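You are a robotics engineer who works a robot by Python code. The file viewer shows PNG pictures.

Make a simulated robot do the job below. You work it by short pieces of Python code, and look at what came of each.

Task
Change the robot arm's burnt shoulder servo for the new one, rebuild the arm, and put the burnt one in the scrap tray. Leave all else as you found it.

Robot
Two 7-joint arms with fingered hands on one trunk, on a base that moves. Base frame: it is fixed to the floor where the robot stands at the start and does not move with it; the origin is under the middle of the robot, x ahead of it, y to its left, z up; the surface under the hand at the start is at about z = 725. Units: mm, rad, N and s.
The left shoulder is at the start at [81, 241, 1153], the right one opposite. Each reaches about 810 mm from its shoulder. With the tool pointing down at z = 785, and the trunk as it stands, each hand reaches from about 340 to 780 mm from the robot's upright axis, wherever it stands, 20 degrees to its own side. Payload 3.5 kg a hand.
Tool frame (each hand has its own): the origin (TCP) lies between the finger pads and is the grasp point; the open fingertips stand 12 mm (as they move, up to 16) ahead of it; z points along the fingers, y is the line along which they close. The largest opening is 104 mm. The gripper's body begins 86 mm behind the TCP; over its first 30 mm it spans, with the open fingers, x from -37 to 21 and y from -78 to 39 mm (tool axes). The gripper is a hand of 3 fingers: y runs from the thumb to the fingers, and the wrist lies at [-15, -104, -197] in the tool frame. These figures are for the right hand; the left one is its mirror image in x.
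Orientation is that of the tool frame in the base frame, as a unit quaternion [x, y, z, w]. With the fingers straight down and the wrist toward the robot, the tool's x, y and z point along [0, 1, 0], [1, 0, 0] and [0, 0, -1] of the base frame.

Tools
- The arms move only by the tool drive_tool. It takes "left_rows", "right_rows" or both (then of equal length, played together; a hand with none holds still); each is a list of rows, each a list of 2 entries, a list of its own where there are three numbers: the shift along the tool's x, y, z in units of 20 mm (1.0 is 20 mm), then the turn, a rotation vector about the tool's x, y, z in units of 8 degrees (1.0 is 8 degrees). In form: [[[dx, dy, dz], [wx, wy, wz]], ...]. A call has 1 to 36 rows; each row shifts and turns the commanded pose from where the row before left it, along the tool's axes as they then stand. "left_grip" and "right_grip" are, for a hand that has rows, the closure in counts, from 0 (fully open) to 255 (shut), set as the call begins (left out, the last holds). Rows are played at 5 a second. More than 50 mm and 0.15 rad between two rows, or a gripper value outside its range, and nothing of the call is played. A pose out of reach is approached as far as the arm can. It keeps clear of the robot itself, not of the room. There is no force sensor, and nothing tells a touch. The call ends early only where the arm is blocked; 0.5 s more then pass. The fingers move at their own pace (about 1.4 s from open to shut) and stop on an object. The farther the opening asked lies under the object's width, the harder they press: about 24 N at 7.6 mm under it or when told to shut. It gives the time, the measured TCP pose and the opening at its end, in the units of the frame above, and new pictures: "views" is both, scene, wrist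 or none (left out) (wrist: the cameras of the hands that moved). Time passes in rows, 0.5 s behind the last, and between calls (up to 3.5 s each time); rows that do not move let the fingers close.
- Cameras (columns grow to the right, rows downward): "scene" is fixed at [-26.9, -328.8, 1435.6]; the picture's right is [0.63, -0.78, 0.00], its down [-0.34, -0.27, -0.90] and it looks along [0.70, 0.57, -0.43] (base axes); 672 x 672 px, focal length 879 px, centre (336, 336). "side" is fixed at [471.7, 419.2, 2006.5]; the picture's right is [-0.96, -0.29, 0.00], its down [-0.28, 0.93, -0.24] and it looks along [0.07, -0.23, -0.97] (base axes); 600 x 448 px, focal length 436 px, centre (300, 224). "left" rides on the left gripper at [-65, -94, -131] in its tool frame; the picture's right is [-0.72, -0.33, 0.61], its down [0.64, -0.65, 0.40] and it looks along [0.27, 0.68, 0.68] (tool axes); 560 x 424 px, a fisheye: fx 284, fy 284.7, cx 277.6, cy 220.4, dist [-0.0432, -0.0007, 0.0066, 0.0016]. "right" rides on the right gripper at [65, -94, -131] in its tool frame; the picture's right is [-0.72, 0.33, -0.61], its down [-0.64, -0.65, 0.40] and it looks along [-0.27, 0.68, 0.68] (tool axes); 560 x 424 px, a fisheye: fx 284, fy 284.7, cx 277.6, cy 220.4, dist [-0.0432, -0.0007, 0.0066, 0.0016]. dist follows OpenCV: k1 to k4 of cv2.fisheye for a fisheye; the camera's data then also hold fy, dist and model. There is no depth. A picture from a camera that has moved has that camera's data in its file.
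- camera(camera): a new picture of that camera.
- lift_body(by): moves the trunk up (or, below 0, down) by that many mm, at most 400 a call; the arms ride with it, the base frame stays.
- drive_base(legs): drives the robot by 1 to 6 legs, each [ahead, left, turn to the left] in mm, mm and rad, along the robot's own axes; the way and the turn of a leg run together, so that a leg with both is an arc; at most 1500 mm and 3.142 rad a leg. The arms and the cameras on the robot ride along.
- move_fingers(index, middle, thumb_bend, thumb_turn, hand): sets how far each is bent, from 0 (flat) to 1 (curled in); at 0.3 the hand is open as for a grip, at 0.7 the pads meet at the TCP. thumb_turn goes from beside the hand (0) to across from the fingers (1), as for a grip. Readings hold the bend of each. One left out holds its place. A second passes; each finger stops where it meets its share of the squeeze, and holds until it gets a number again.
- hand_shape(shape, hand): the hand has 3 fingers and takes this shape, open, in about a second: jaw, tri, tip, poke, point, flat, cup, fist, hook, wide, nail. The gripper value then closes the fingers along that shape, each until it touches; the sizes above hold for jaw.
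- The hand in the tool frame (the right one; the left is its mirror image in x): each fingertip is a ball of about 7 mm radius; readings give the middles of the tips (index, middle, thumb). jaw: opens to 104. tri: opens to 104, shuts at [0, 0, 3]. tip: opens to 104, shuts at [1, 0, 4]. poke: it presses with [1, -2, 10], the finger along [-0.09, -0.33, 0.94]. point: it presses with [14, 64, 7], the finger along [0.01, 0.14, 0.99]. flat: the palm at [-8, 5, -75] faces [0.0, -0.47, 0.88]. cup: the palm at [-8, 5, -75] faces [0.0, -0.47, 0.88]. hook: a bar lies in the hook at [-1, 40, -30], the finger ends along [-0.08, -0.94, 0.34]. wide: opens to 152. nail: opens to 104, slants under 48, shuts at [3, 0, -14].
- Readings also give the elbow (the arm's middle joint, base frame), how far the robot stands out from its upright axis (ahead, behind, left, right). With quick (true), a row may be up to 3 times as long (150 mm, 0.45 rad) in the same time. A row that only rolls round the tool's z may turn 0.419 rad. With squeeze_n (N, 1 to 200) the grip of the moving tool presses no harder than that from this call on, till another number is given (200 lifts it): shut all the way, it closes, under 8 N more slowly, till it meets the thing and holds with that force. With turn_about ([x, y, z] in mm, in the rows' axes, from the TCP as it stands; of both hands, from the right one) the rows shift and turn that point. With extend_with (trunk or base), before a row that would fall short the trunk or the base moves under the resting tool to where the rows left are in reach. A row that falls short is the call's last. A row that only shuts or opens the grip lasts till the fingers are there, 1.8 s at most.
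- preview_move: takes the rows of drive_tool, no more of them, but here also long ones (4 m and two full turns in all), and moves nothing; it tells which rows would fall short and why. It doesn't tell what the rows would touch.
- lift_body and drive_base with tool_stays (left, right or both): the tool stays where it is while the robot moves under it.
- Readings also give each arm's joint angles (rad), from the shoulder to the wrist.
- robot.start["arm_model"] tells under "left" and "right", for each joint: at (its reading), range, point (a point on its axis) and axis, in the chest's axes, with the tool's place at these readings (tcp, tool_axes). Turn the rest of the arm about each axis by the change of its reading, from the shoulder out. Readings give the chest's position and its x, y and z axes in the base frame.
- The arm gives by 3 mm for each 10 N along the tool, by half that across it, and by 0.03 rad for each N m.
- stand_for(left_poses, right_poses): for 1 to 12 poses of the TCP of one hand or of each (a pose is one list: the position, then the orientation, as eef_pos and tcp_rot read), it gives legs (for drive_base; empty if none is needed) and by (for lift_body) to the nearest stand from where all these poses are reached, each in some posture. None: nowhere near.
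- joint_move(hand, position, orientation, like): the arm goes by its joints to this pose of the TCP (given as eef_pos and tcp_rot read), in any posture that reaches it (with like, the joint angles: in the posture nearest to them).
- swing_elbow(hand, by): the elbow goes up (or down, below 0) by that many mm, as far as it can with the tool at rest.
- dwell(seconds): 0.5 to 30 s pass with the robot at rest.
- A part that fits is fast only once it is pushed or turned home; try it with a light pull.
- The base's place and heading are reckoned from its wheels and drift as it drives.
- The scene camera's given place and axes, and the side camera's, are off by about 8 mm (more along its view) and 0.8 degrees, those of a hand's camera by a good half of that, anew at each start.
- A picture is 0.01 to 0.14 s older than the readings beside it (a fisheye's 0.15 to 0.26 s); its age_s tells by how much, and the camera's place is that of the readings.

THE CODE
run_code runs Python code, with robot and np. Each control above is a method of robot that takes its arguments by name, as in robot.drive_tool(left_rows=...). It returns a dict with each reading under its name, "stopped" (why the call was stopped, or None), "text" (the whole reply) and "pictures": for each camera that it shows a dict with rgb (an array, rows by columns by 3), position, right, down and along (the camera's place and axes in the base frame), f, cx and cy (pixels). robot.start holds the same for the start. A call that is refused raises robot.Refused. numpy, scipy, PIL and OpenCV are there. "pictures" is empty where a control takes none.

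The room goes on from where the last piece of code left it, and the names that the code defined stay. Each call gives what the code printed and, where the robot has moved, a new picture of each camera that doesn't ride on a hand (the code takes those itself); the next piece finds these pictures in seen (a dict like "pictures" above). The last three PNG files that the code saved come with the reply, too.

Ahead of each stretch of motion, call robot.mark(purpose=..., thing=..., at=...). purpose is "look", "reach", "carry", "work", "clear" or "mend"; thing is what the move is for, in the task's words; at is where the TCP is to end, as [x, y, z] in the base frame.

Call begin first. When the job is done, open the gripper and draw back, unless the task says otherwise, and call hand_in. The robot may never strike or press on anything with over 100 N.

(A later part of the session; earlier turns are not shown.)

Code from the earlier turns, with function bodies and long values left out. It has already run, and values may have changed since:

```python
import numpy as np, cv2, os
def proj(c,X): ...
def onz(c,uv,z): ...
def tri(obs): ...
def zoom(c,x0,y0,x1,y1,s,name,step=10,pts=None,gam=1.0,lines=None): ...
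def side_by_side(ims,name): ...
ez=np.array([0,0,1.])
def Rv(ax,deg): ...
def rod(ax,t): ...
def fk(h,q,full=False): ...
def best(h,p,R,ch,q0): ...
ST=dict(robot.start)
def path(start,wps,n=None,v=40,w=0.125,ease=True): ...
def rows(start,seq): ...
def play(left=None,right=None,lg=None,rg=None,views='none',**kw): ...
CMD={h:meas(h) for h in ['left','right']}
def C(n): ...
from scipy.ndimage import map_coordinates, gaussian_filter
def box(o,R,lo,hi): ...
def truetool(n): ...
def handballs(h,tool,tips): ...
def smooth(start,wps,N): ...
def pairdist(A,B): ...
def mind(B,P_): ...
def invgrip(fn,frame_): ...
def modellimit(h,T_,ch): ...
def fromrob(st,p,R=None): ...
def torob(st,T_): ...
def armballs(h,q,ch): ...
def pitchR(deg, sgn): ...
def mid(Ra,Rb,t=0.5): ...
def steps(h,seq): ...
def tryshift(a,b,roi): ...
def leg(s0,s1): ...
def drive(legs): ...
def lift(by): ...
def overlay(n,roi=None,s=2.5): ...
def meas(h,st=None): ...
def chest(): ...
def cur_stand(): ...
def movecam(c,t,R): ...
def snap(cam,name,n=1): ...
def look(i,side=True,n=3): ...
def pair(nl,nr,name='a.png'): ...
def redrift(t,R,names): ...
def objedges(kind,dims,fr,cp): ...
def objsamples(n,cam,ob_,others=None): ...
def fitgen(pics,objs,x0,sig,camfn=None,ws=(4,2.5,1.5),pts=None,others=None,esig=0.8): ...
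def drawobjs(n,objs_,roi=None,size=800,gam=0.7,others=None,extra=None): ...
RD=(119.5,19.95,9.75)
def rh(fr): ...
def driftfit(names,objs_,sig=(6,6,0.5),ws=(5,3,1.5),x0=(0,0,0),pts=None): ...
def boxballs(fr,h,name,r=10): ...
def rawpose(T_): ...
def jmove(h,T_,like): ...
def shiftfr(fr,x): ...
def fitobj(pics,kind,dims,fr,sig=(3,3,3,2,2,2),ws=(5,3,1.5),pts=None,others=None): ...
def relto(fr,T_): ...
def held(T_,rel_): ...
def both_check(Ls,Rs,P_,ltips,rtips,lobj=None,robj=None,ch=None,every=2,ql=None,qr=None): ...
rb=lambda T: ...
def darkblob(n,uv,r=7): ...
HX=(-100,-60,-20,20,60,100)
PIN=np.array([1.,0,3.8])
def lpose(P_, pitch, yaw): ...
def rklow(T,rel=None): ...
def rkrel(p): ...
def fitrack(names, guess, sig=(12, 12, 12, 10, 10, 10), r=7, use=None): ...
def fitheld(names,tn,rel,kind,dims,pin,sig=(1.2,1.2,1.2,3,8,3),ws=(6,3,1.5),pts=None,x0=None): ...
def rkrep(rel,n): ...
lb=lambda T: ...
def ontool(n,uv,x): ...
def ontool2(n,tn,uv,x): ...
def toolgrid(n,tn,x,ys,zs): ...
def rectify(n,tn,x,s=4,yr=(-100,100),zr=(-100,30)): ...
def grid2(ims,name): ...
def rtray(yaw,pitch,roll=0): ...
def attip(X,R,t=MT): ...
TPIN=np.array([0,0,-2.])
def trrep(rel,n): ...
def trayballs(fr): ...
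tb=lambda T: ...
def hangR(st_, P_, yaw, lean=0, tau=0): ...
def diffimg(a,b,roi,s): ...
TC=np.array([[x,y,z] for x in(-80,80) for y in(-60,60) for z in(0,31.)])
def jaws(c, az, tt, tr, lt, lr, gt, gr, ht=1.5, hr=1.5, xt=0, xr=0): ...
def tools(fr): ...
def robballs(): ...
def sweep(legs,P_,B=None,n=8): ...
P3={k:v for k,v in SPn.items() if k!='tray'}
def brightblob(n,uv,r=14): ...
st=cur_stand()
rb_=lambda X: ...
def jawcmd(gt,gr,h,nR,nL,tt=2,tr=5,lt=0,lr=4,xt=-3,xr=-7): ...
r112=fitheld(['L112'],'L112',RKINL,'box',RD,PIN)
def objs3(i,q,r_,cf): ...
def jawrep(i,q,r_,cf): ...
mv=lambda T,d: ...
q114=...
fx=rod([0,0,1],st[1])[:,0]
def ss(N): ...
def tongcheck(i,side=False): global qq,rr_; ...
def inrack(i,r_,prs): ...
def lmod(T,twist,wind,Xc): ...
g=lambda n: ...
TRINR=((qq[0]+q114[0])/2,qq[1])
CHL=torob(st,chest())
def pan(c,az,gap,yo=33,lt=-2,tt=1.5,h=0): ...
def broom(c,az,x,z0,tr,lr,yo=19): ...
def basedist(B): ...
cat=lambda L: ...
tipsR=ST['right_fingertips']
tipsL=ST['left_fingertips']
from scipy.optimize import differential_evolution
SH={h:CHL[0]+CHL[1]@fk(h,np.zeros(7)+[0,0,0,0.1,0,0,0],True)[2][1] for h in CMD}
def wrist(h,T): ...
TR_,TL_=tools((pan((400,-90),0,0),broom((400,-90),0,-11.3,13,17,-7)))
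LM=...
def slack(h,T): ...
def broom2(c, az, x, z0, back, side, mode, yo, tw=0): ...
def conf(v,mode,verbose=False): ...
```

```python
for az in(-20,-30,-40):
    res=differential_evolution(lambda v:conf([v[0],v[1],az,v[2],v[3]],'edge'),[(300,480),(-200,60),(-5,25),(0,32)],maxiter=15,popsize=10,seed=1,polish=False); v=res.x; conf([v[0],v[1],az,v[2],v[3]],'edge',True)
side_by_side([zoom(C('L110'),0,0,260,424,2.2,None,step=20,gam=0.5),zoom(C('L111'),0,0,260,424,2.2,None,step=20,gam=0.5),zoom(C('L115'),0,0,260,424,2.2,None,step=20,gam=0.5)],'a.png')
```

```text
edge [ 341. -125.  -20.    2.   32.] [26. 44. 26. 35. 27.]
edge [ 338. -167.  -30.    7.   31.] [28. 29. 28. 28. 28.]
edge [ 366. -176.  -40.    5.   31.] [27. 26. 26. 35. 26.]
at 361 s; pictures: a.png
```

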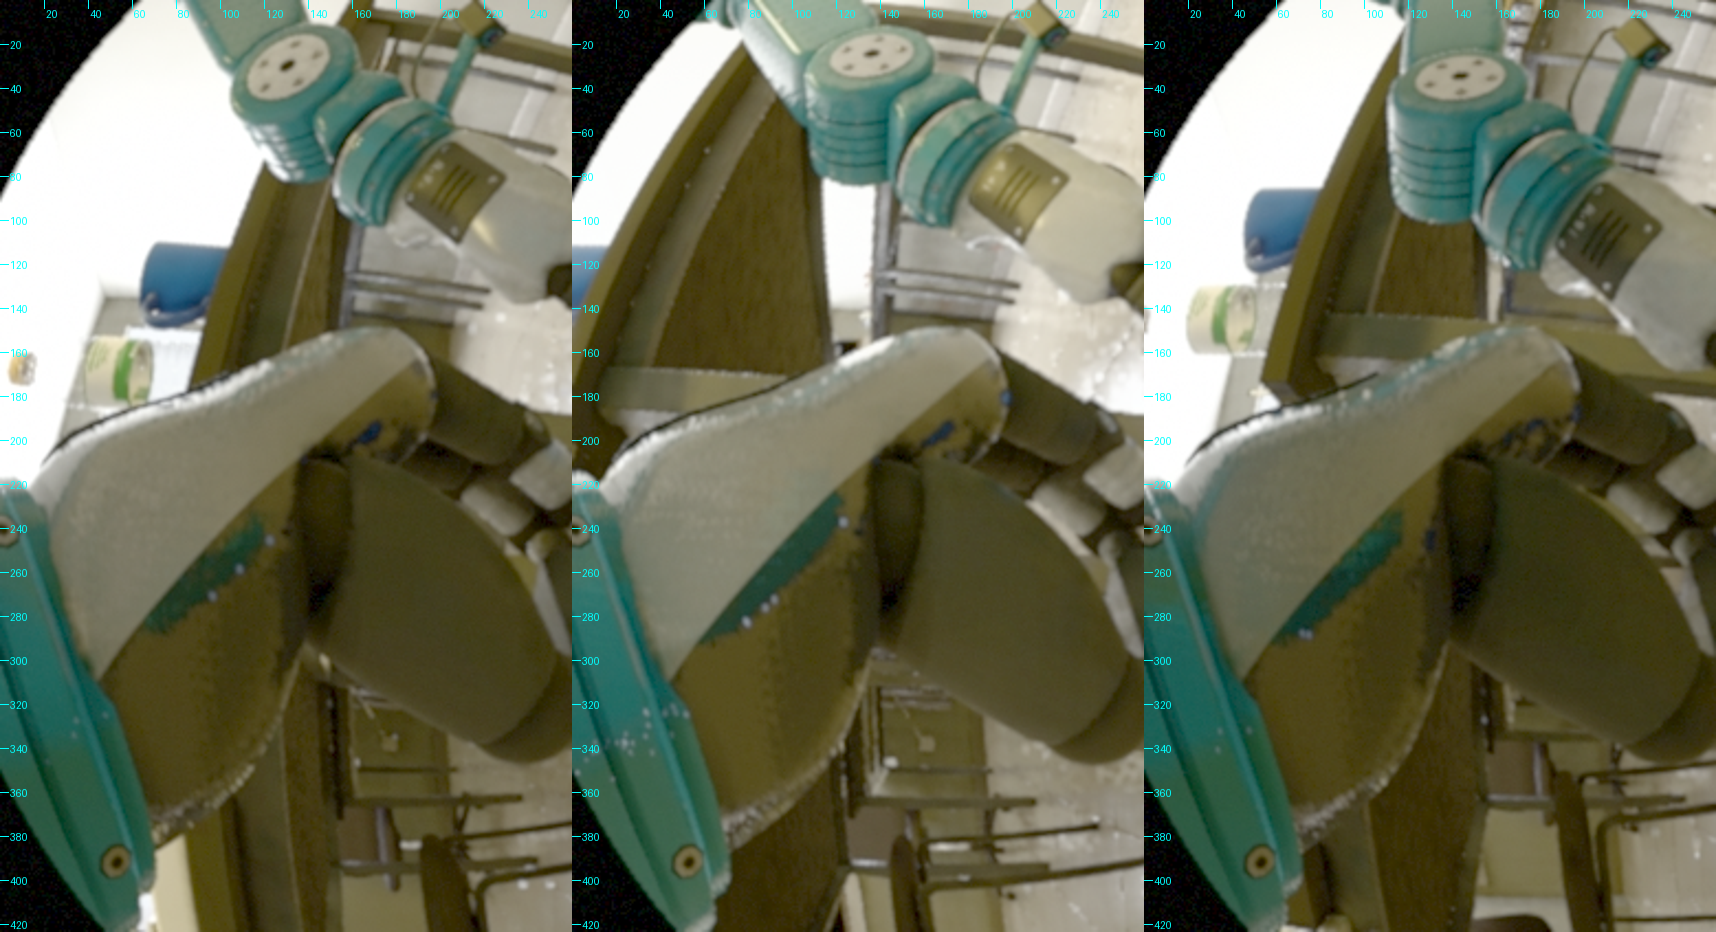

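```python
for az in(11,0,-10):
    res=differential_evolution(lambda v:conf([v[0],v[1],az,v[2],v[3]],'edge'),[(300,480),(-200,60),(-5,25),(0,32)],maxiter=15,popsize=10,seed=1,polish=False); v=res.x; conf([v[0],v[1],az,v[2],v[3]],'edge',True)
for v in([345,-120,-10,3,32],[345,-100,-10,3,32],[350,-120,-15,3,32],[355,-130,-15,3,30],[350,-100,0,3,32]): conf(v,'edge',True)
c_=(350,-120); TR_,TL_=tools((pan(c_,-15,0),broom2(c_,-15,-11.3,17,3,32,'edge',5)))
for h,T in(('right',TR_),('left',TL_)):
    print(h,T[0].round(),T[1].round(2).tolist(),best(h,*T,CHL,ST[h+'_joint angles'])[:2])
for n,uv in(('L110',(92,160)),('L110',(118,80)),('L110',(72,390)),('L110',(78,420)),('L115',(54,172)),('L115',(82,80)),('L111',(40,70)),('L111',(10,130))): X=rb_(onz(C(n),uv,727)); print(n,X.round(),(X@[0.85,-0.53,0]).round())
```

```text
edge [ 349. -121.   11.   -5.   27.] [14. 21. 15. 15. 87.]
edge [340. -98.   0.  -4.  31.] [21. 49. 22. 21. 63.]
edge [ 340. -105.  -10.   -3.   32.] [24. 51. 24. 35. 40.]
edge [ 345 -120  -10    3   32] [24. 37. 26. 15. 54.]
edge [ 345 -100  -10    3   32] [23. 45. 26. 16. 40.]
edge [ 350 -120  -15    3   32] [24. 42. 26. 30. 43.]
edge [ 355 -130  -15    3   30] [24. 36. 22. 33. 54.]
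edge [ 350 -100    0    3   32] [19. 33. 26. -2. 72.]
right [ 357. -154.  152.] [[-0.88, 0.23, 0.41], [0.18, 0.97, -0.16], [-0.44, -0.07, -0.9]] (array([ 0.41,  0.28, -0.94,  0.77,  0.25,  0.21, -0.77]), np.float64(0.681307214332))
left [341.   3. 207.] [[0.22, 0.97, 0.09], [0.97, -0.22, 0.06], [0.08, 0.08, -0.99]] (array([ 0.07, -0.4 , -0.02,  0.94,  0.5 ,  0.23, -1.09]), -1)
L110 [ 444. -317.  727.] 546.0
L110 [ 345. -459.  727.] 537.0
L110 [600. -26. 727.] 523.0
L110 [628.   9. 727.] 529.0
L115 [ 487. -269.  727.] 556.0
L115 [ 387. -411.  727.] 547.0
L111 [ 335. -523.  727.] 563.0
L111 [ 426. -392.  727.] 569.0
at 361 s; pictures: none, as the robot has not moved
```

```python
def sim2d(mu,muf,z0,pre,dz,kx,kt,shape='arc',T=2.4,dt=2e-4,gap=3.,t_l=3.4,m=0.012):
    mu,muf,z0,pre,dz,kx,kt=np.broadcast_arrays(*[np.array(v,float) for v in(mu,muf,z0,pre,dz,kx,kt)]); N=mu.size
    hx,hz=11.3,11.; I=m*(hx*hx+hz*hz)/3; g=9.81 # units mm, N, kg -> a=1000*F/m
    P=np.c_[np.full(N,-hx-gap),np.full(N,hz)]; V=np.zeros((N,2)); th=np.zeros(N); om=np.zeros(N)
    Rk=np.c_[np.full(N,-2*hx-gap-3),z0+dz]; Vk=np.zeros((N,2)); mk=0.04; xt=np.zeros(N); vt=np.zeros(N); mt=0.02
    cor=np.array([[1,1],[1,-1],[-1,-1],[-1,1.]])*[hx,hz]; k=4.; c=0.008; S=np.zeros((N,18))
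    r0=np.hypot(2*hx,z0-t_l); b0=np.arctan2(z0-t_l,2*hx)
    def cmd(t):
        s1=min(t/0.6,1); x=-2*hx-gap-3+s1*(gap+3+pre)
        if t<=0.6: return x,z0+dz
        s=min((t-0.6)/1.3,1); a=b0+(np.radians(95)-b0)*s; return -r0*np.cos(a)+pre,t_l+r0*np.sin(a)+dz
    def boxc(pt,lo,hi):
        d=np.stack([pt[...,0]-lo[0],hi[0]-pt[...,0],pt[...,1]-lo[1],hi[1]-pt[...,1]],-1); j=d.argmin(-1); return d.min(-1),np.array([[-1,0],[1,0],[0,-1],[0,1.]])[j]
    for it in range(int(T/dt)):
        t=it*dt; co,si=np.cos(th)[:,None],np.sin(th)[:,None]; rc=np.stack([co*cor[:,0]-si*cor[:,1],si*cor[:,0]+co*cor[:,1]],-1); W_=P[:,None]+rc
        X=xt[:,None]; d1=-W_[...,1]; n1=np.broadcast_to([0,1.],W_.shape)
        d2,n2=boxc(W_,(X,-50),(X+100,t_l)); d3=W_[...,0]-(X+28); n3=np.broadcast_to([-1.,0],W_.shape)
        d4,n4=boxc(W_,(Rk[:,:1]-40,Rk[:,1:]),(Rk[:,:1],Rk[:,1:]+200))
        pts=np.stack([np.c_[xt,np.full(N,t_l)],Rk],1); rp=pts-P[:,None]; lp=np.stack([co*rp[...,0]+si*rp[...,1],-si*rp[...,0]+co*rp[...,1]],-1)
        d5,nl=boxc(lp,(-hx,-hz),(hx,hz)); n5=-np.stack([co*nl[...,0]-si*nl[...,1],si*nl[...,0]+co*nl[...,1]],-1)
        d=np.concatenate([d1,d2,d3,d4,d5],1); n=np.concatenate([n1,n2,n3,n4,n5],1); r=np.concatenate([rc]*4+[rp],1)
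        vo=np.zeros((N,18,2)); vo[:,4:12,0]=vt[:,None]; vo[:,16,0]=vt; vo[:,12:16]=Vk[:,None]; vo[:,17]=Vk
        v=V[:,None]+om[:,None,None]*np.stack([-r[...,1],r[...,0]],-1)-vo; tg=np.stack([-n[...,1],n[...,0]],-1); on=d>0
        fn=np.where(on,np.maximum(k*d-c*(v*n).sum(-1),0),0); vt_=(v*tg).sum(-1); S=np.where(on,S-k*vt_*dt,0); lim=fn*np.concatenate([np.repeat(muf[:,None],4,1),np.repeat(mu[:,None],14,1)],1); S=np.clip(S,-lim,lim); ft=np.clip(S-c*vt_,-lim,lim)
        F=fn[...,None]*n+ft[...,None]*tg; V+=dt*1000*(F.sum(1)/m-[0,g]); om+=dt*1000*(r[...,0]*F[...,1]-r[...,1]*F[...,0]).sum(1)/I; P+=dt*V; th+=dt*om
        cx_,cz_=cmd(t); Fk=-F[:,12:16].sum(1)-F[:,17]+np.c_[kx*(cx_-Rk[:,0])-0.003*Vk[:,0],2.*(cz_-Rk[:,1])-0.015*Vk[:,1]]; Vk+=dt*1000*Fk/mk; Rk+=dt*Vk
        Ft=-F[:,4:12,0].sum(1)-F[:,16,0]-kt*xt-0.004*vt; vt+=dt*1000*Ft/mt; xt+=dt*vt
    return P[:,0]-xt,np.degrees(th)
import itertools,time
G_=np.array(list(itertools.product((0.3,0.5,0.7,1.0),(1.0,),(6,9,12,15),(2,5,9),(-1.5,1.5),(0.1,),(0.04,2.))))
t0=time.time(); x_,a_=sim2d(*G_.T); print(time.time()-t0)
ok=(x_>1)
for z0 in(6,9,12,15):
    for pre in(2,5,9): print('z0',z0,'pre',pre,[''.join('Y' if o else '.' for o in ok[(G_[:,0]==mu)&(G_[:,2]==z0)&(G_[:,3]==pre)]) for mu in(0.3,0.5,0.7,1.0)],x_[(G_[:,0]==0.7)&(G_[:,2]==z0)&(G_[:,3]==pre)].round())
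```

```text
32.68312740325928
z0 6 pre 2 ['YY..', 'YYYY', 'YYYY', 'YYYY'] [7. 7. 6. 7.]
z0 6 pre 5 ['YY.Y', 'YYYY', 'YYYY', 'YYYY'] [7. 8. 8. 8.]
z0 6 pre 9 ['YYYY', 'YYYY', 'YYYY', 'YYYY'] [7. 8. 8. 8.]
z0 9 pre 2 ['YY..', 'YYYY', 'YYYY', 'YYYY'] [7. 7. 6. 7.]
z0 9 pre 5 ['YY..', 'YYYY', 'YYYY', 'YYYY'] [7. 8. 8. 8.]
z0 9 pre 9 ['YYYY', 'YYYY', 'YYYY', 'YYYY'] [7. 8. 8. 8.]
z0 12 pre 2 ['YY..', 'YYYY', 'YYYY', 'YYYY'] [7. 7. 6. 6.]
z0 12 pre 5 ['YY..', 'YYYY', 'YYYY', 'YYYY'] [8. 8. 7. 8.]
z0 12 pre 9 ['YY.Y', 'YYYY', 'YYYY', 'YYYY'] [8. 8. 8. 8.]
z0 15 pre 2 ['....', 'YY..', 'YYYY', 'YYYY'] [7. 5. 6. 6.]
z0 15 pre 5 ['Y...', 'YY..', 'YYYY', 'YYYY'] [7. 8. 6. 8.]
z0 15 pre 9 ['YY.Y', 'YY.Y', 'YYYY', 'YYYY'] [8. 8. 8. 8.]
at 361 s; pictures: none, as the robot has not moved
```

```python
def broom3(c,az,x,y,z,back=0,side=31,tw=-3):
    Rz=Rv(ez,az); R0=Rz@Rv(ez,tw)@Rv([1,0,0],-side)@Rv([0,1,0],-back); Rf=R0@np.c_[[0,0,-1.],[1.,0,0],[0,-1.,0]]
    return np.array([c[0],c[1],0.])+Rz@[x,y,z]-Rf@[119.5,20,-9.75],Rf
for v in([360,-100,0,0,31],[355,-105,-4,0,31],[360,-110,-4,0,31],[350,-100,-4,-1,31]): conf(v,'edge',True)
cP,azP=(357,-105),-4
RKs=rkrel(32)
def tools2(fr,rel): return invgrip(lambda T:held(T,TRINR),fr[0]),invgrip(lambda T:held(T,rel),fr[1])
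TRr,TLr=tools2((pan(cP,azP,12,h=38),broom3(cP,azP,-28,10,42)),RKs); print(TRr[0].round(),TLr[0].round())
cR,cL=CMD['right'],CMD['left']; TRw,TLw=fromrob(st,*TRr),fromrob(st,*TLr)
Ls=path(cL,[(cL[0]+fromrob(st,(15,55,25))-fromrob(st,(0,0,0)),mid(cL[1],TLw[1],0.35)),TLw],v=20,w=0.12)
Rs=[cR]*2+smooth(cR,[TRw],len(Ls)-2)
print(len(Ls),steps('left',Ls),[round(rklow(T)) for T in Ls],[basedist(handballs('left',torob(st,T),tipsL)) for T in Ls])
both_check(Ls,Rs,{'back':P3['back']},tipsL,tipsR,lobj=lb,robj=tb,every=2)
pv=robot.preview_move(left_rows=rows(cL,Ls),right_rows=rows(cR,Rs)); print(pv['text'][:300])
```

```text
edge [ 360 -100    0    0   31] [17. 40. 23. 21. 80.]
edge [ 355 -105   -4    0   31] [20. 42. 23. 24. 68.]
edge [ 360 -110   -4    0   31] [19. 39. 23. 29. 75.]
edge [ 350 -100   -4   -1   31] [21. 46. 22. 24. 61.]
[ 382. -138.  190.] [324.   9. 240.]
15 (np.float64(18.2), np.float64(0.119)) [33, 39, 47, 54, 59, 61, 63, 65, 65, 65, 64, 61, 57, 52, 50] [30, 39, 50, 59, 67, 73, 78, 79, 75, 70, 63, 55, 46, 39, 37]
1 L [-841. -448.  262.] [ 0.3  0.3 -0.9  1.3 -0.6  0.  -0.1] e0 (298, 'back', 'middle') | R [-910. -333.  181.] [ 0.6  0.5 -1.4  1.1  0.4  0.1 -0.7] e0 (164, 'back', 'upper') | pair (24, 'rack', 'tray')
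3 L [-831. -476.  274.] [ 0.2  0.3 -0.8  1.4 -0.5 -0.  -0. ] e0 (304, 'back', 'middle') | R [-913. -334.  181.] [ 0.6  0.5 -1.4  1.1  0.4  0.1 -0.7] e0 (165, 'back', 'upper') | pair (40, 'rack', 'tray')
5 L [-826. -484.  278.] [ 0.   0.2 -0.6  1.5 -0.5 -0.1 -0. ] e0 (306, 'back', 'middle') | R [-920. -338.  183.] [ 0.6  0.5 -1.3  1.1  0.3  0.1 -0.7] e0 (167, 'back', 'upper') | pair (38, 'rack', 'tray')
7 L [-822. -482.  276.] [-0.1  0.1 -0.5  1.5 -0.6 -0.1  0. ] e0 (309, 'back', 'middle') | R [-929. -342.  185.] [ 0.6  0.5 -1.3  1.1  0.3  0.1 -0.7] e0 (169, 'back', 'upper') | pair (33, 'rack', 'tray')
9 L [-819. -476.  270.] [-0.1 -0.1 -0.3  1.5 -0.6 -0.1  0.1] e0 (302, 'back', 'rack') | R [-939. -347.  187.] [ 0.5  0.5 -1.2  1.1  0.3  0.  -0.7] e0 (172, 'back', 'upper') | pair (34, 'rack', 'tray')
11 L [-818. -462.  258.] [-0.1 -0.4 -0.1  1.4 -0.7 -0.1  0.1] e0 (291, 'back', 'rack') | R [-947. -351.  188.] [ 0.5  0.5 -1.2  1.1  0.3  0.  -0.7] e0 (171, 'back', 'tray') | pair (40, 'rack', 'tray')
13 L [-818. -441.  242.] [-0.1 -0.4  0.1  1.3 -0.8  0.   0. ] e148 (279, 'back', 'rack') | R [-952. -353.  189.] [ 0.5  0.5 -1.2  1.1  0.3  0.  -0.7] e0 (165, 'back', 'tray') | pair (45, 'rack', 'index')
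14 L [-819. -437.  240.] [-0.1 -0.4  0.1  1.3 -0.7  0.  -0. ] e174 (277, 'back', 'rack') | R [-953. -354.  190.] [ 0.5  0.5 -1.2  1.1  0.3  0.  -0.7] e0 (165, 'back', 'tray') | pair (45, 'rack', 'index')
left hand would fall short: row 9, 10, 11, 12, 13, 14, 15 (row 9: the arm would meet the robot's body; short by 2.0 mm and 0.052 rad; no clear posture reaches the last pose from here; it does with the base -100.0 mm ahead and 0.0 to the left; it does with the tool turned by [0.07, -0.244, 0.0] rad a
at 361 s; pictures: scene, side
```

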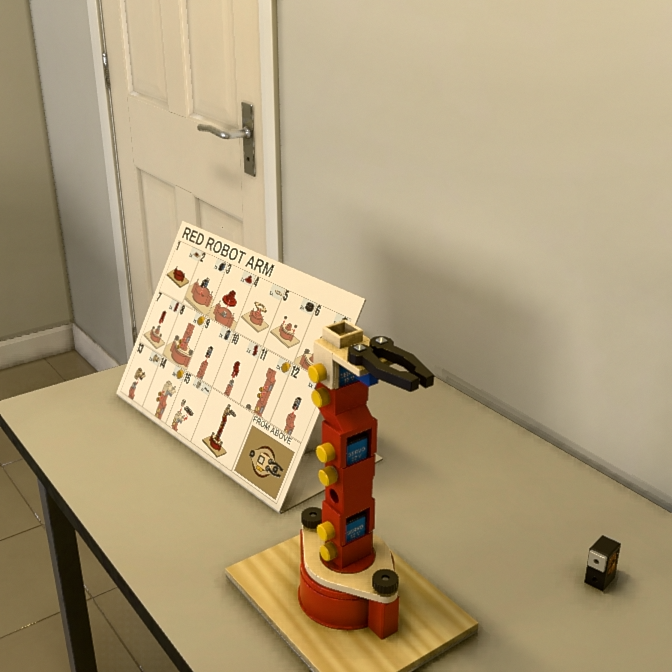

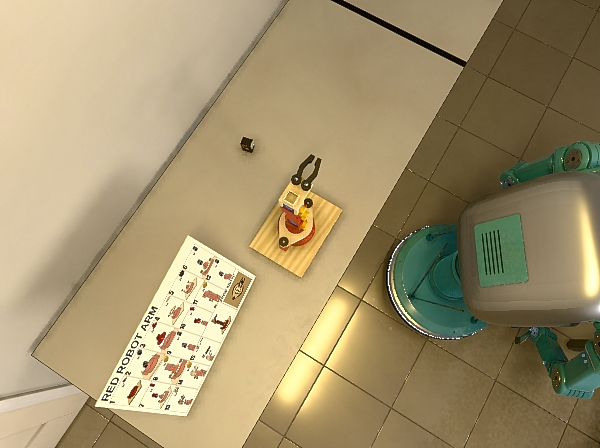

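```python
def probe(h,T_r,via=None,n=10):
    Tw=fromrob(st,*T_r); c0=CMD[h]; wps=([(c0[0]+fromrob(st,via)-fromrob(st,(0,0,0)),mid(c0[1],Tw[1],0.4))] if via is not None else [])+[(Tw[0]+ez*30,Tw[1]),Tw]
    S=path(c0,wps,v=35,w=0.14,ease=False); t=robot.preview_move(**{h+'_rows':rows(c0,S)})['text']
    return 'ok' if t.startswith('every row') else t[t.find('row'):][:110]
for az in(-4,-15,-25,-35):
    for c_ in((385,-70),(385,-110),(410,-90)):
        TR_,TL_=tools2((pan(c_,az,6,h=-1),broom3(c_,az,-20,10,10,back=3)),RKs)
        print(az,c_,'slack',round(slack('right',TR_)),round(slack('left',TL_)),'wrist',wrist('left',TL_).round(),'L',probe('left',TL_,(45,55,25)),'| R',probe('right',TR_))
```

```text
-4 (385, -70) slack 10 51 wrist [231.  67. 395.] L ok | R ok
-4 (385, -110) slack 12 37 wrist [231.  27. 395.] L ok | R ok
-4 (410, -90) slack 4 42 wrist [256.  47. 395.] L ok | R ok
-15 (385, -70) slack 13 56 wrist [260.  93. 395.] L ok | R ok
-15 (385, -110) slack 16 44 wrist [260.  53. 395.] L ok | R ok
-15 (410, -90) slack 9 47 wrist [285.  73. 395.] L ok | R ok
-25 (385, -70) slack 15 57 wrist [291. 113. 395.] L ok | R ok
-25 (385, -110) slack 19 45 wrist [291.  73. 395.] L ok | R ok
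-25 (410, -90) slack 12 46 wrist [316.  93. 395.] L ok | R ok
-35 (385, -70) slack 14 53 wrist [324. 126. 395.] L ok | R row 6 (row 6: the arm would meet the robot's body; short by 19.0 mm and 0.017 rad; no clear posture reaches th
-35 (385, -110) slack 19 42 wrist [324.  86. 395.] L ok | R ok
-35 (410, -90) slack 13 41 wrist [349. 106. 395.] L ok | R ok
at 361 s; pictures: scene, side
```

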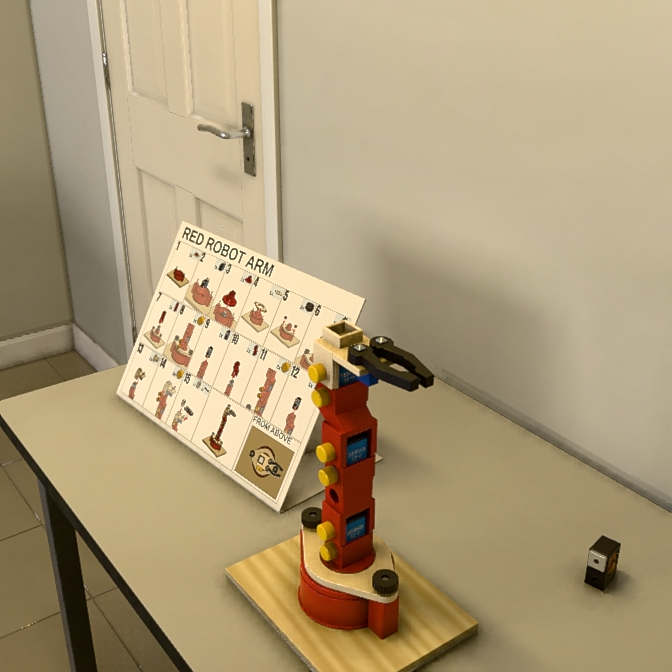

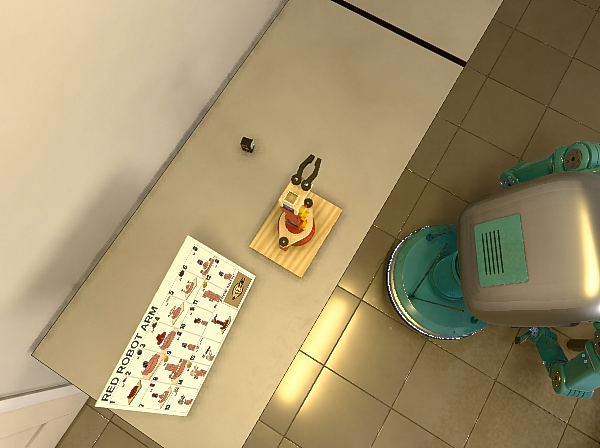

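```python
from scipy.optimize import least_squares
def edgepts(n,rows_,x0,x1):
    im=gaussian_filter(C(n)['rgb'].astype(float).mean(2),0.7); out=[]
    for y in rows_:
        g=-np.diff(im[y,x0:x1]); j=g.argmax(); out.append((n,(x0+j+1,y+0.5)))
    return out
EP=edgepts('L110',(90,100,170),80,125)+edgepts('L115',(30,50,70,165),45,115)+edgepts('L111',(30,50,70,90),15,80)
def f_(v):
    r=[]; nn=np.array([np.cos(v[0]),np.sin(v[0]),0])
    for n,uv in EP: r.append(rb_(onz(C(n),uv,v[2]))@nn-v[1])
    return r
sol=least_squares(f_,[np.radians(-32),560,735],loss='soft_l1',f_scale=3); print(np.degrees(sol.x[0]),sol.x[1:],np.round(sol.fun))
Rn=rod([0,0,1],st[1]+sol.x[0]); BT=box(np.r_[st[0],0],Rn,(sol.x[1],-2000,sol.x[2]-35),(sol.x[1]+700,2000,sol.x[2]+5)); BA=box(np.r_[st[0],0],Rn,(sol.x[1]+35,-2000,sol.x[2]-110),(sol.x[1]+700,2000,sol.x[2]))
PB={'backtop':BT,'apron':BA}
for i,xy in enumerate(((590,-266),(522,-376))): PB['leg%d'%i]=box(fromrob(st,(*xy,0)),Rn,(-25,-25,0),(25,25,730))
CUBE2=fromrob(st,(470.8,38.1,11)); U2=st[1]+np.radians(11)
cP,azP=(386,-70),-6; hd=U2-np.radians(azP); sP=(CUBE2[:2]-(rod([0,0,1],hd)@[*cP,0])[:2],hd); print(leg(st,sP))
TRr,TLr=tools2((pan(cP,azP,14,h=36),broom3(cP,azP,-28,10,44,back=3)),RKs)
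TRw,TLw=fromrob(st,*TRr),fromrob(st,*TLr)
Ls=path(cL,[(cL[0]+fromrob(st,(35,60,25))-fromrob(st,(0,0,0)),mid(cL[1],TLw[1],0.35)),TLw],v=20,w=0.12)
Rs=[cR]*2+smooth(cR,[TRw],len(Ls)-2)
qs=both_check(Ls,Rs,PB,tipsL,tipsR,lobj=lb,robj=tb,every=3)
pv=robot.preview_move(left_rows=rows(cL,Ls),right_rows=rows(cR,Rs)); print(pv['text'][:200])
chP=fromrob(sP,*CHL); print(mind(armballs('right',qs['right'],chP),PB))
```

```text
-31.55080531283075 [579.94 743.65] [ 1.  1. -3.  0. -0. -1.  1. -1. -1.  1.  1.]
[79.44451502819459, -19.8030483233583, 0.2967059728390362]
2 L [-843. -473.  269.] [ 0.2  0.3 -0.9  1.4 -0.6  0.  -0. ] e0 (298, 'leg0', 'middle') | R [-911. -334.  181.] [ 0.6  0.5 -1.4  1.1  0.4  0.1 -0.7] e0 (171, 'backtop', 'upper') | pair (34, 'rack', 'tray')
5 L [-839. -500.  278.] [ 0.1  0.2 -0.7  1.5 -0.5 -0.1  0. ] e0 (298, 'leg0', 'rack') | R [-921. -348.  182.] [ 0.6  0.5 -1.3  1.   0.3  0.1 -0.7] e0 (173, 'backtop', 'upper') | pair (32, 'rack', 'tray')
8 L [-835. -498.  274.] [-0.   0.  -0.4  1.5 -0.5 -0.1  0.1] e0 (287, 'leg0', 'rack') | R [-936. -370.  185.] [ 0.6  0.4 -1.3  1.   0.3  0.  -0.7] e0 (178, 'backtop', 'upper') | pair (16, 'rack', 'tray')
11 L [-824. -490.  259.] [-0.1 -0.3 -0.2  1.4 -0.6 -0.1  0.1] e0 (278, 'leg0', 'rack') | R [-950. -390.  187.] [ 0.6  0.4 -1.2  1.   0.3  0.  -0.7] e0 (170, 'leg0', 'tray') | pair (36, 'rack', 'index')
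14 L [-814. -480.  241.] [-0.1 -0.4  0.1  1.3 -0.7  0.   0.1] e58 (275, 'leg0', 'rack') | R [-956. -399.  188.] [ 0.6  0.3 -1.2  1.   0.3 -0.  -0.7] e0 (164, 'leg0', 'tray') | pair (50, 'rack', 'index')
every row is in reach
left fingertips at the last pose, as now bent (base frame): [[-359.0, -126.0, 237.0], [-356.0, -143.0, 237.0], [-310.0, -120.0, 235.0]]
right fingertips at the last pose, as now 
(89, 'backtop', 'upper')
at 361 s; pictures: scene, side
```

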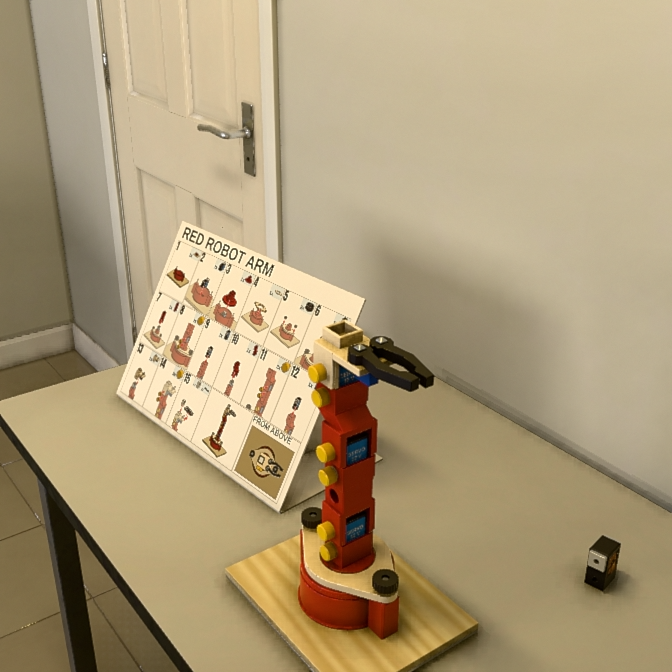

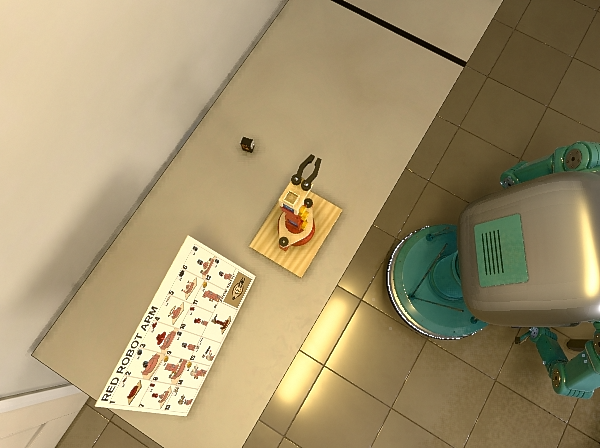

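```python
cP,azP=(385,-72),-11; hd=U2-np.radians(azP); sP=(CUBE2[:2]-(rod([0,0,1],hd)@[*cP,0])[:2],hd); LP=[leg(st,sP)]; print(LP)
TRr,TLr=tools2((pan(cP,azP,14,h=36),broom3(cP,azP,-28,10,44,back=3)),RKs)
TRw,TLw=fromrob(st,*TRr),fromrob(st,*TLr)
Ls=path(cL,[(cL[0]+fromrob(st,(35,70,25))-fromrob(st,(0,0,0)),mid(cL[1],TLw[1],0.35)),TLw],v=20,w=0.12)
Rs=[cR]*1+smooth(cR,[(cR[0]+fx*60+ez*6,mid(cR[1],TRw[1],0.5)),TRw],len(Ls)-1)
print([pairdist(lb(a_),tb(b_))[0] for a_,b_ in zip(Ls,Rs)])
qs=both_check(Ls,Rs,PB,tipsL,tipsR,lobj=lb,robj=tb,every=20); print(mind(armballs('right',qs['right'],fromrob(sP,*CHL)),PB))
pv=robot.preview_move(left_rows=rows(cL,Ls),right_rows=rows(cR,Rs)); print(pv['text'][:100])
if pv['text'].startswith('every row'):
    robot.mark(purpose='mend',thing='fallen camera cube: sweep it into the tray with the rack',at=list(map(float,fromrob(sP,TRr[0]))))
    r=play(left=Ls,right=Rs); sweep(LP,{**P3,**PB},n=3)
```

```text
[[78.23490872044574, -55.55785536579588, 0.3839724354387526]]
[16, 28, 43, 55, 60, 57, 55, 53, 50, 48, 48, 49, 51, 53, 54]
14 L [-821. -486.  241.] [-0.1 -0.3 -0.1  1.3 -0.7 -0.1  0.3] e0 (276, 'leg0', 'rack') | R [-956. -393.  188.] [ 0.5  0.3 -1.   1.   0.2 -0.  -0.7] e0 (169, 'leg0', 'tray') | pair (50, 'rack', 'index')
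(81, 'backtop', 'upper')
every row is in reach
left fingertips at the last pose, as now bent (base frame): [[-368.0, -129.0, 
t 364.8 stopped None
left loc [-821.27 -484.9   241.3 ] err(loc) [-0.67  1.49  0.63] rot err deg [-0.1   0.16  0.12] w 33.0 tips [[-6.4, 21.8, 3.0], [10.4, 22.6, 2.8], [-0.4, -25.6, 2.4]] q [0.084, 0.038, -0.639, 1.302, -1.138, -0.483, 1.241] el [-499. -475.  609.]
right loc [-956.12 -392.78  185.7 ] err(loc) [-0.6   0.12 -1.87] rot err deg [ 0.06 -0.32  0.32] w 118.1 tips [[5.3, 64.5, -1.0], [-10.1, 65.8, 0.7], [1.4, -63.8, -1.6]] q [0.503, 0.302, -1.016, 0.97, 0.326, -0.021, -0.805] el [-914. -107.  603.]
[-595. -240.] -136 (152, 'leg0', 'tray') (265, 'table', 'upper') (153, 'back', 'tray') cube 68
[-627. -246.] -129 (115, 'backtop', 'upper') (267, 'table', 'upper') (119, 'back', 'upper') cube 38
[-657. -257.] -122 (80, 'backtop', 'upper') (270, 'table', 'upper') (88, 'back', 'upper') cube 6
at 365 s; pictures: scene, side
```

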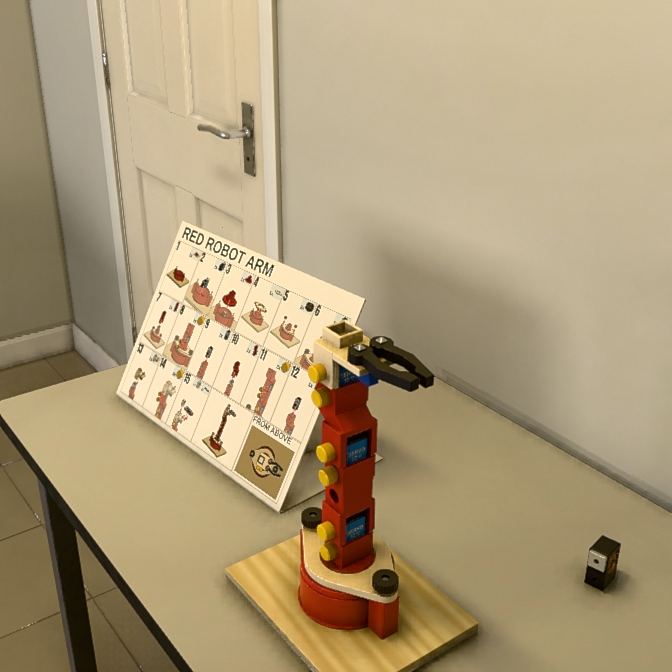

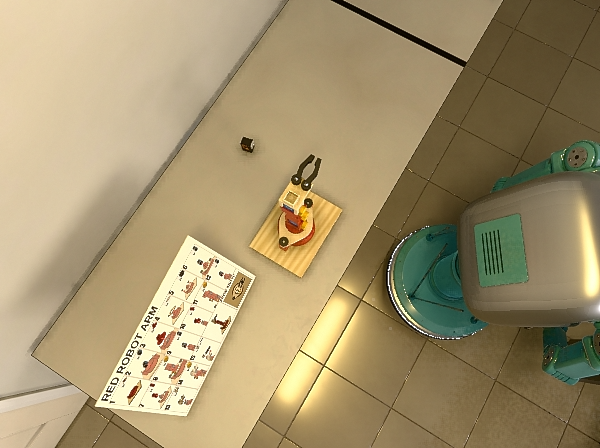

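```python
CUBE=CUBE2.copy(); r=drive(LP); st=cur_stand()
for h in CMD: CMD[h]=meas(h)
look(118,side=False); pair('L118','R118')
q118=fitheld(['R118'],'R118',TRINR,'tray',None,TPIN,sig=(2,2,2,2,3,2),ws=(3,2,1.5)); trrep(q118,'R118')
r118=fitheld(['L118'],'L118',RKs,'box',RD,PIN); rkrep(r118,'L118')
def cubeframe(X,u): return np.array(X),rod([0,0,1],u)
CD2=(11.3,17,11); CF2=cubeframe(CUBE2,U2); print(proj(C('L118'),CUBE2),proj(C('R118'),CUBE2))
def objs4(i,q,r_,cf): return [('tray',None,held(truetool('R%d'%i),q)),('box',RD,held(truetool('L%d'%i),r_)),('box',CD2,cf)]
def show4(i,q,r_,cf,name='b.png',R=50):
    ims=[]
    for s in 'LR': u=proj(C(s+str(i)),cf[0])[0]; ims.append(drawobjs(s+str(i),objs4(i,q,r_,cf),roi=(u[0]-R,u[1]-R,u[0]+R,u[1]+R),size=800,gam=0.6))
    side_by_side(ims,name)
show4(118,q118,r118,CF2)
```

```text
t 366.5 stopped None stand [-658.6 -257.1    0. ] -121.94 out [437.0, 240.0, 306.0, 384.0]
left loc [-804.23 -582.83  240.8 ] err(loc) [1.89 0.66 0.13] rot err deg [-0.16  0.12 -0.01] w 33.0 tips [[-6.4, 21.8, 3.0], [10.4, 22.6, 2.8], [-0.4, -25.6, 2.4]] q [0.084, 0.038, -0.639, 1.302, -1.138, -0.482, 1.239] el [-510. -455.  611.]
right loc [-963.49 -544.46  185.3 ] err(loc) [ 2.45  1.68 -2.27] rot err deg [ 0.13 -0.23  0.19] w 117.3 tips [[5.3, 64.5, -1.0], [-10.1, 65.8, 0.7], [-0.1, -63.7, -1.8]] q [0.503, 0.302, -1.018, 0.97, 0.326, -0.021, -0.805] el [-1030.  -263.   601.]
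fit [-0.15  0.24  0.38 -0.09 -0.07  0.16] sd [0.47 0.48 0.4  0.25 0.21 0.2 ] n 87 med 0.20
p 23.9 yaw 2.4 twist 1.8 tips [[-66.1, 62.1, 29.3], [-70.8, 64.1, 14.6], [-74.4, -65.6, 20.7]] o [ 8.2  4.3 72.9]
fit [ 1.48 -2.04  0.66  0.72  0.41 -1.81] sd [0.59 0.57 0.77 0.45 0.38 0.73] n 40 med 0.31
p 31.6 yaw -1.4 twist 2.5 tips [[-96.4, 25.7, 12.2], [-105.4, 26.9, -1.9], [-98.9, -21.5, 5.3]] low 40.7
[[440.04 242.42]] [[139.87 215.12]]
at 366 s; pictures: scene, side, a.png, b.png
```

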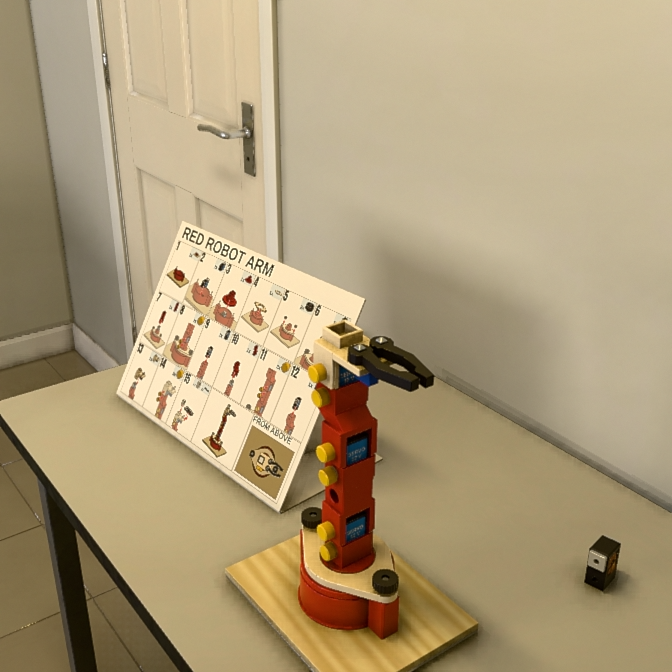

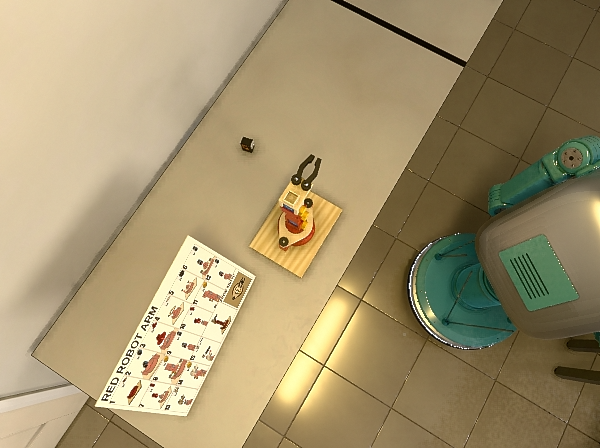

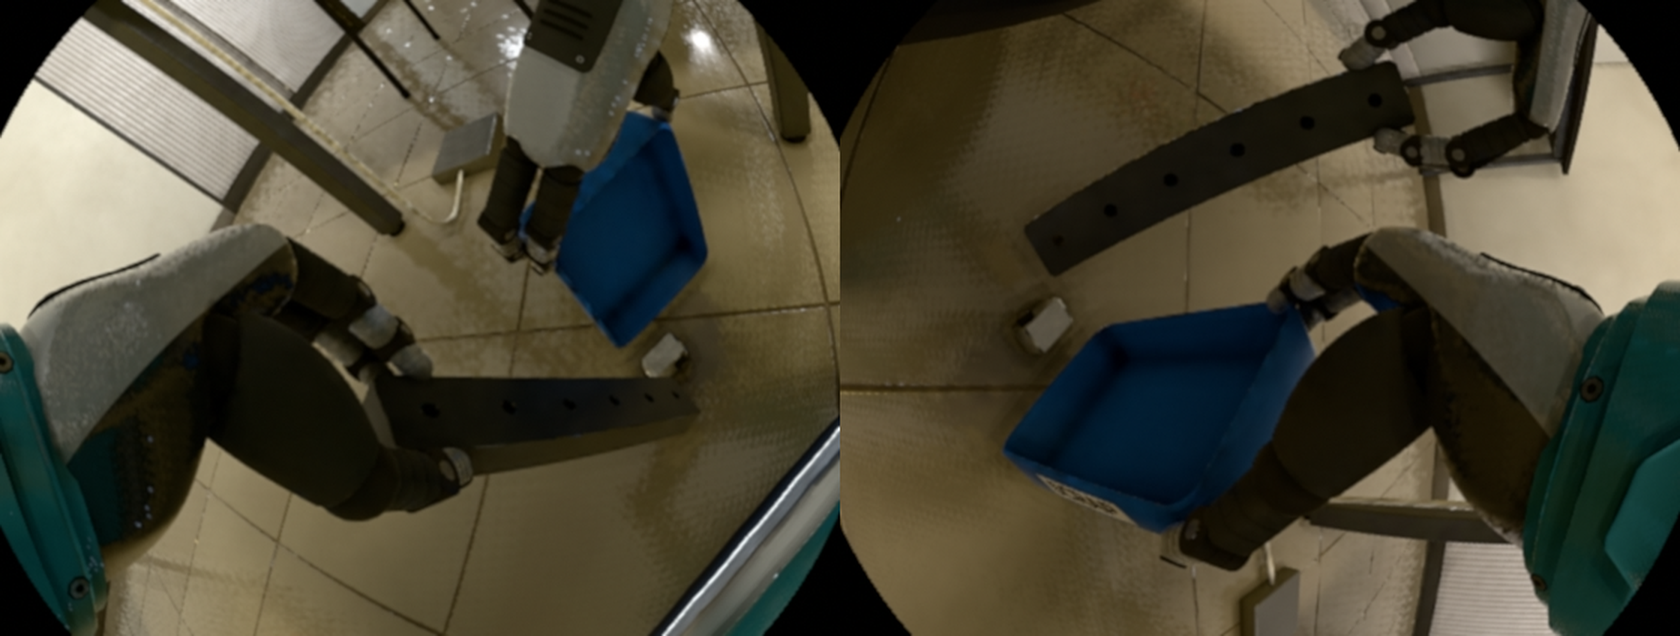

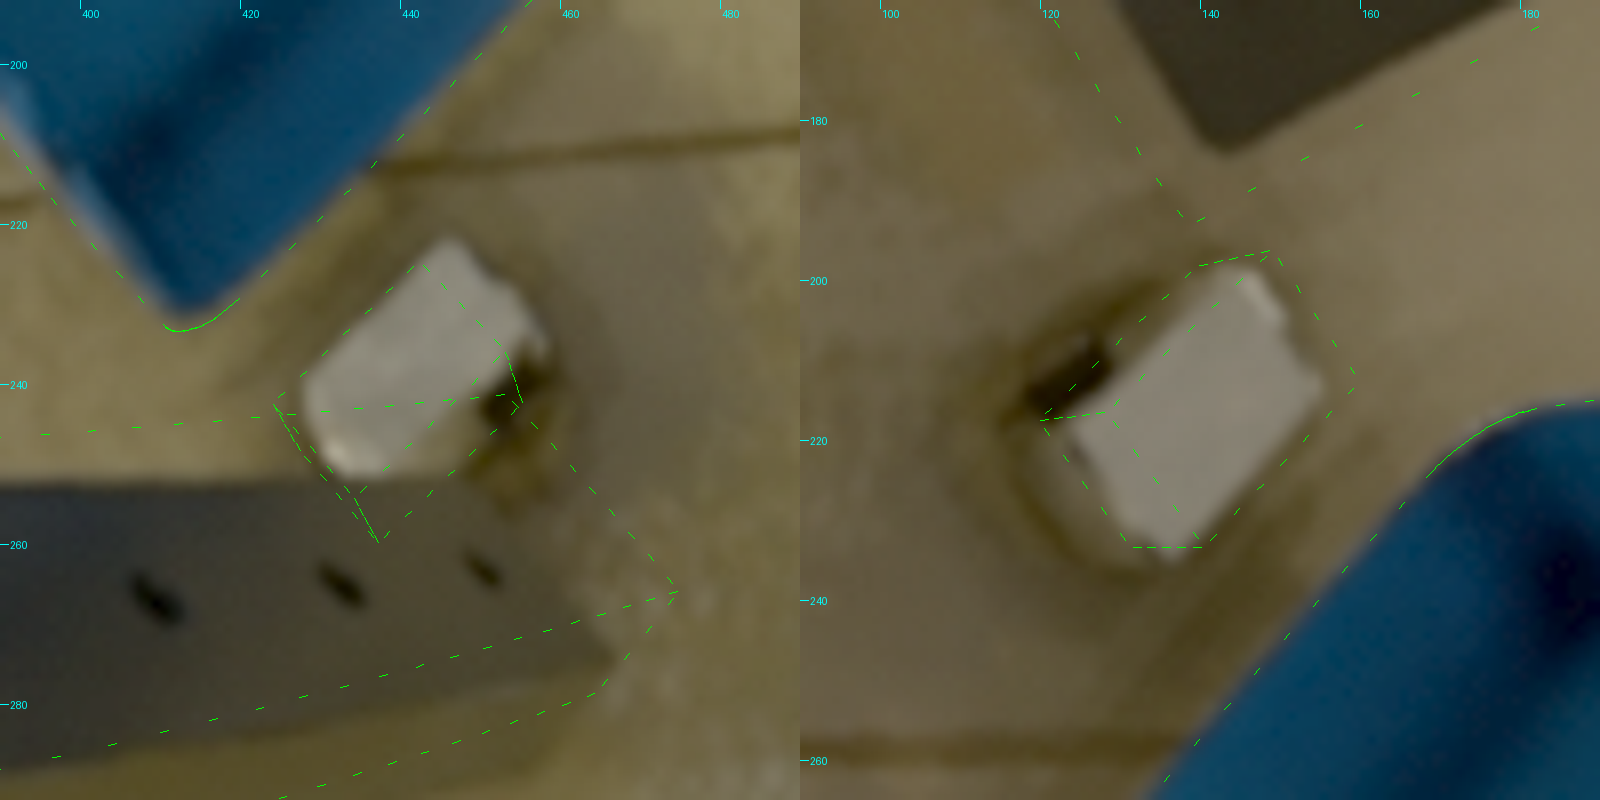

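```python
gl=[(287,273),(339,271),(380,270),(409.5,267.5),(432.5,265.5),(450.5,263.3)]; gr=[(356.5,67),(311,82),(265,100),(220.5,120),(180,141),(145,160.5)]
pts=[('L118',0,(x,0,9.75),darkblob('L118',g,r=4),0.8) for x,g in zip(HX,gl)]+[('R118',0,(x,0,9.75),darkblob('R118',g,r=4),0.8) for x,g in zip(HX,gr)]
r118=fitheld(['L118','R118'],'L118',rkrel(26),'box',RD,PIN,sig=(2,2,2,4,8,4),ws=(None,3,1.5),pts=pts); rkrep(r118,'L118')
cl=[(446,221),(427.5,239.5),(436,252.5),(455,233.5)]; cr=[(136.3,236),(156,213),(144.5,198.5),(123.7,218.7)]
P4=[]
for a_,b_ in zip(cl,cr):
    X,res=tri([(C('L118'),a_),(C('R118'),b_)]); P4.append(X); print(rb_(X).round(1),res)
P4=np.array(P4); ax=(P4[1]+P4[2]-P4[0]-P4[3])/2; U3=np.arctan2(ax[1],ax[0])-np.pi/2; print(np.linalg.norm(ax),np.degrees(U3-st[1]))
CF2=cubeframe(np.r_[P4.mean(0)[:2],11],U3); print(rb_(CF2[0]))
def panrep(i,q,r_,cf):
    ft,fk_=held(truetool('R%d'%i),q),held(truetool('L%d'%i),r_); o=cf[0]*[1,1,0]
    print('lip ends',((ft[0]+np.array([[80,-60,31],[80,60,31]])@ft[1].T-o)@cf[1]).round(1).tolist(),'heel',((ft[0]+np.array([[80,60,0]])@ft[1].T-o)@cf[1]).round(1).tolist(),'rack corners',((fk_[0]+np.array([[119.5,20,-9.75],[119.5,20,9.75],[119.5,-20,-9.75]])@fk_[1].T-o)@cf[1]).round(1).tolist(),'rack axis',(fk_[1][:,0]@cf[1]).round(3))
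panrep(118,q118,r118,CF2); show4(118,q118,r118,CF2)
```

```text
fit [ 1.04 -0.58  1.12  0.62 -2.04 -0.02] sd [0.24 0.15 0.2  0.2  0.12 0.39] n 211 med 0.32
p 28.0 yaw -2.3 twist 0.9 tips [[-97.8, 24.5, 11.5], [-105.9, 25.2, -3.2], [-99.3, -22.9, 5.8]] low 34.3
[389.5 -92.3  24.4] [array([0.3, 0.3]), array([0.4, 0.3])]
[394.5 -57.9  25.4] [array([0.6, 0.5]), array([0.8, 0.6])]
[376.4 -52.4  17.9] [array([0.7, 0.6]), array([0.9, 0.6])]
[369.4 -86.5  20. ] [array([0.8, 0.6]), array([1. , 0.7])]
34.776557286435214 -9.915385258067932
[382.46 -72.28  11.  ]
lip ends [[22.9, -91.7, 36.4], [24.9, 28.3, 33.3]] heel [[55.9, 27.8, 34.3]] rack corners [[-27.9, 26.4, 35.6], [-28.9, 9.1, 44.5], [-67.8, 28.1, 34.3]] rack axis [ 0.01 -0.45 -0.89]
at 366 s; pictures: b.png
```

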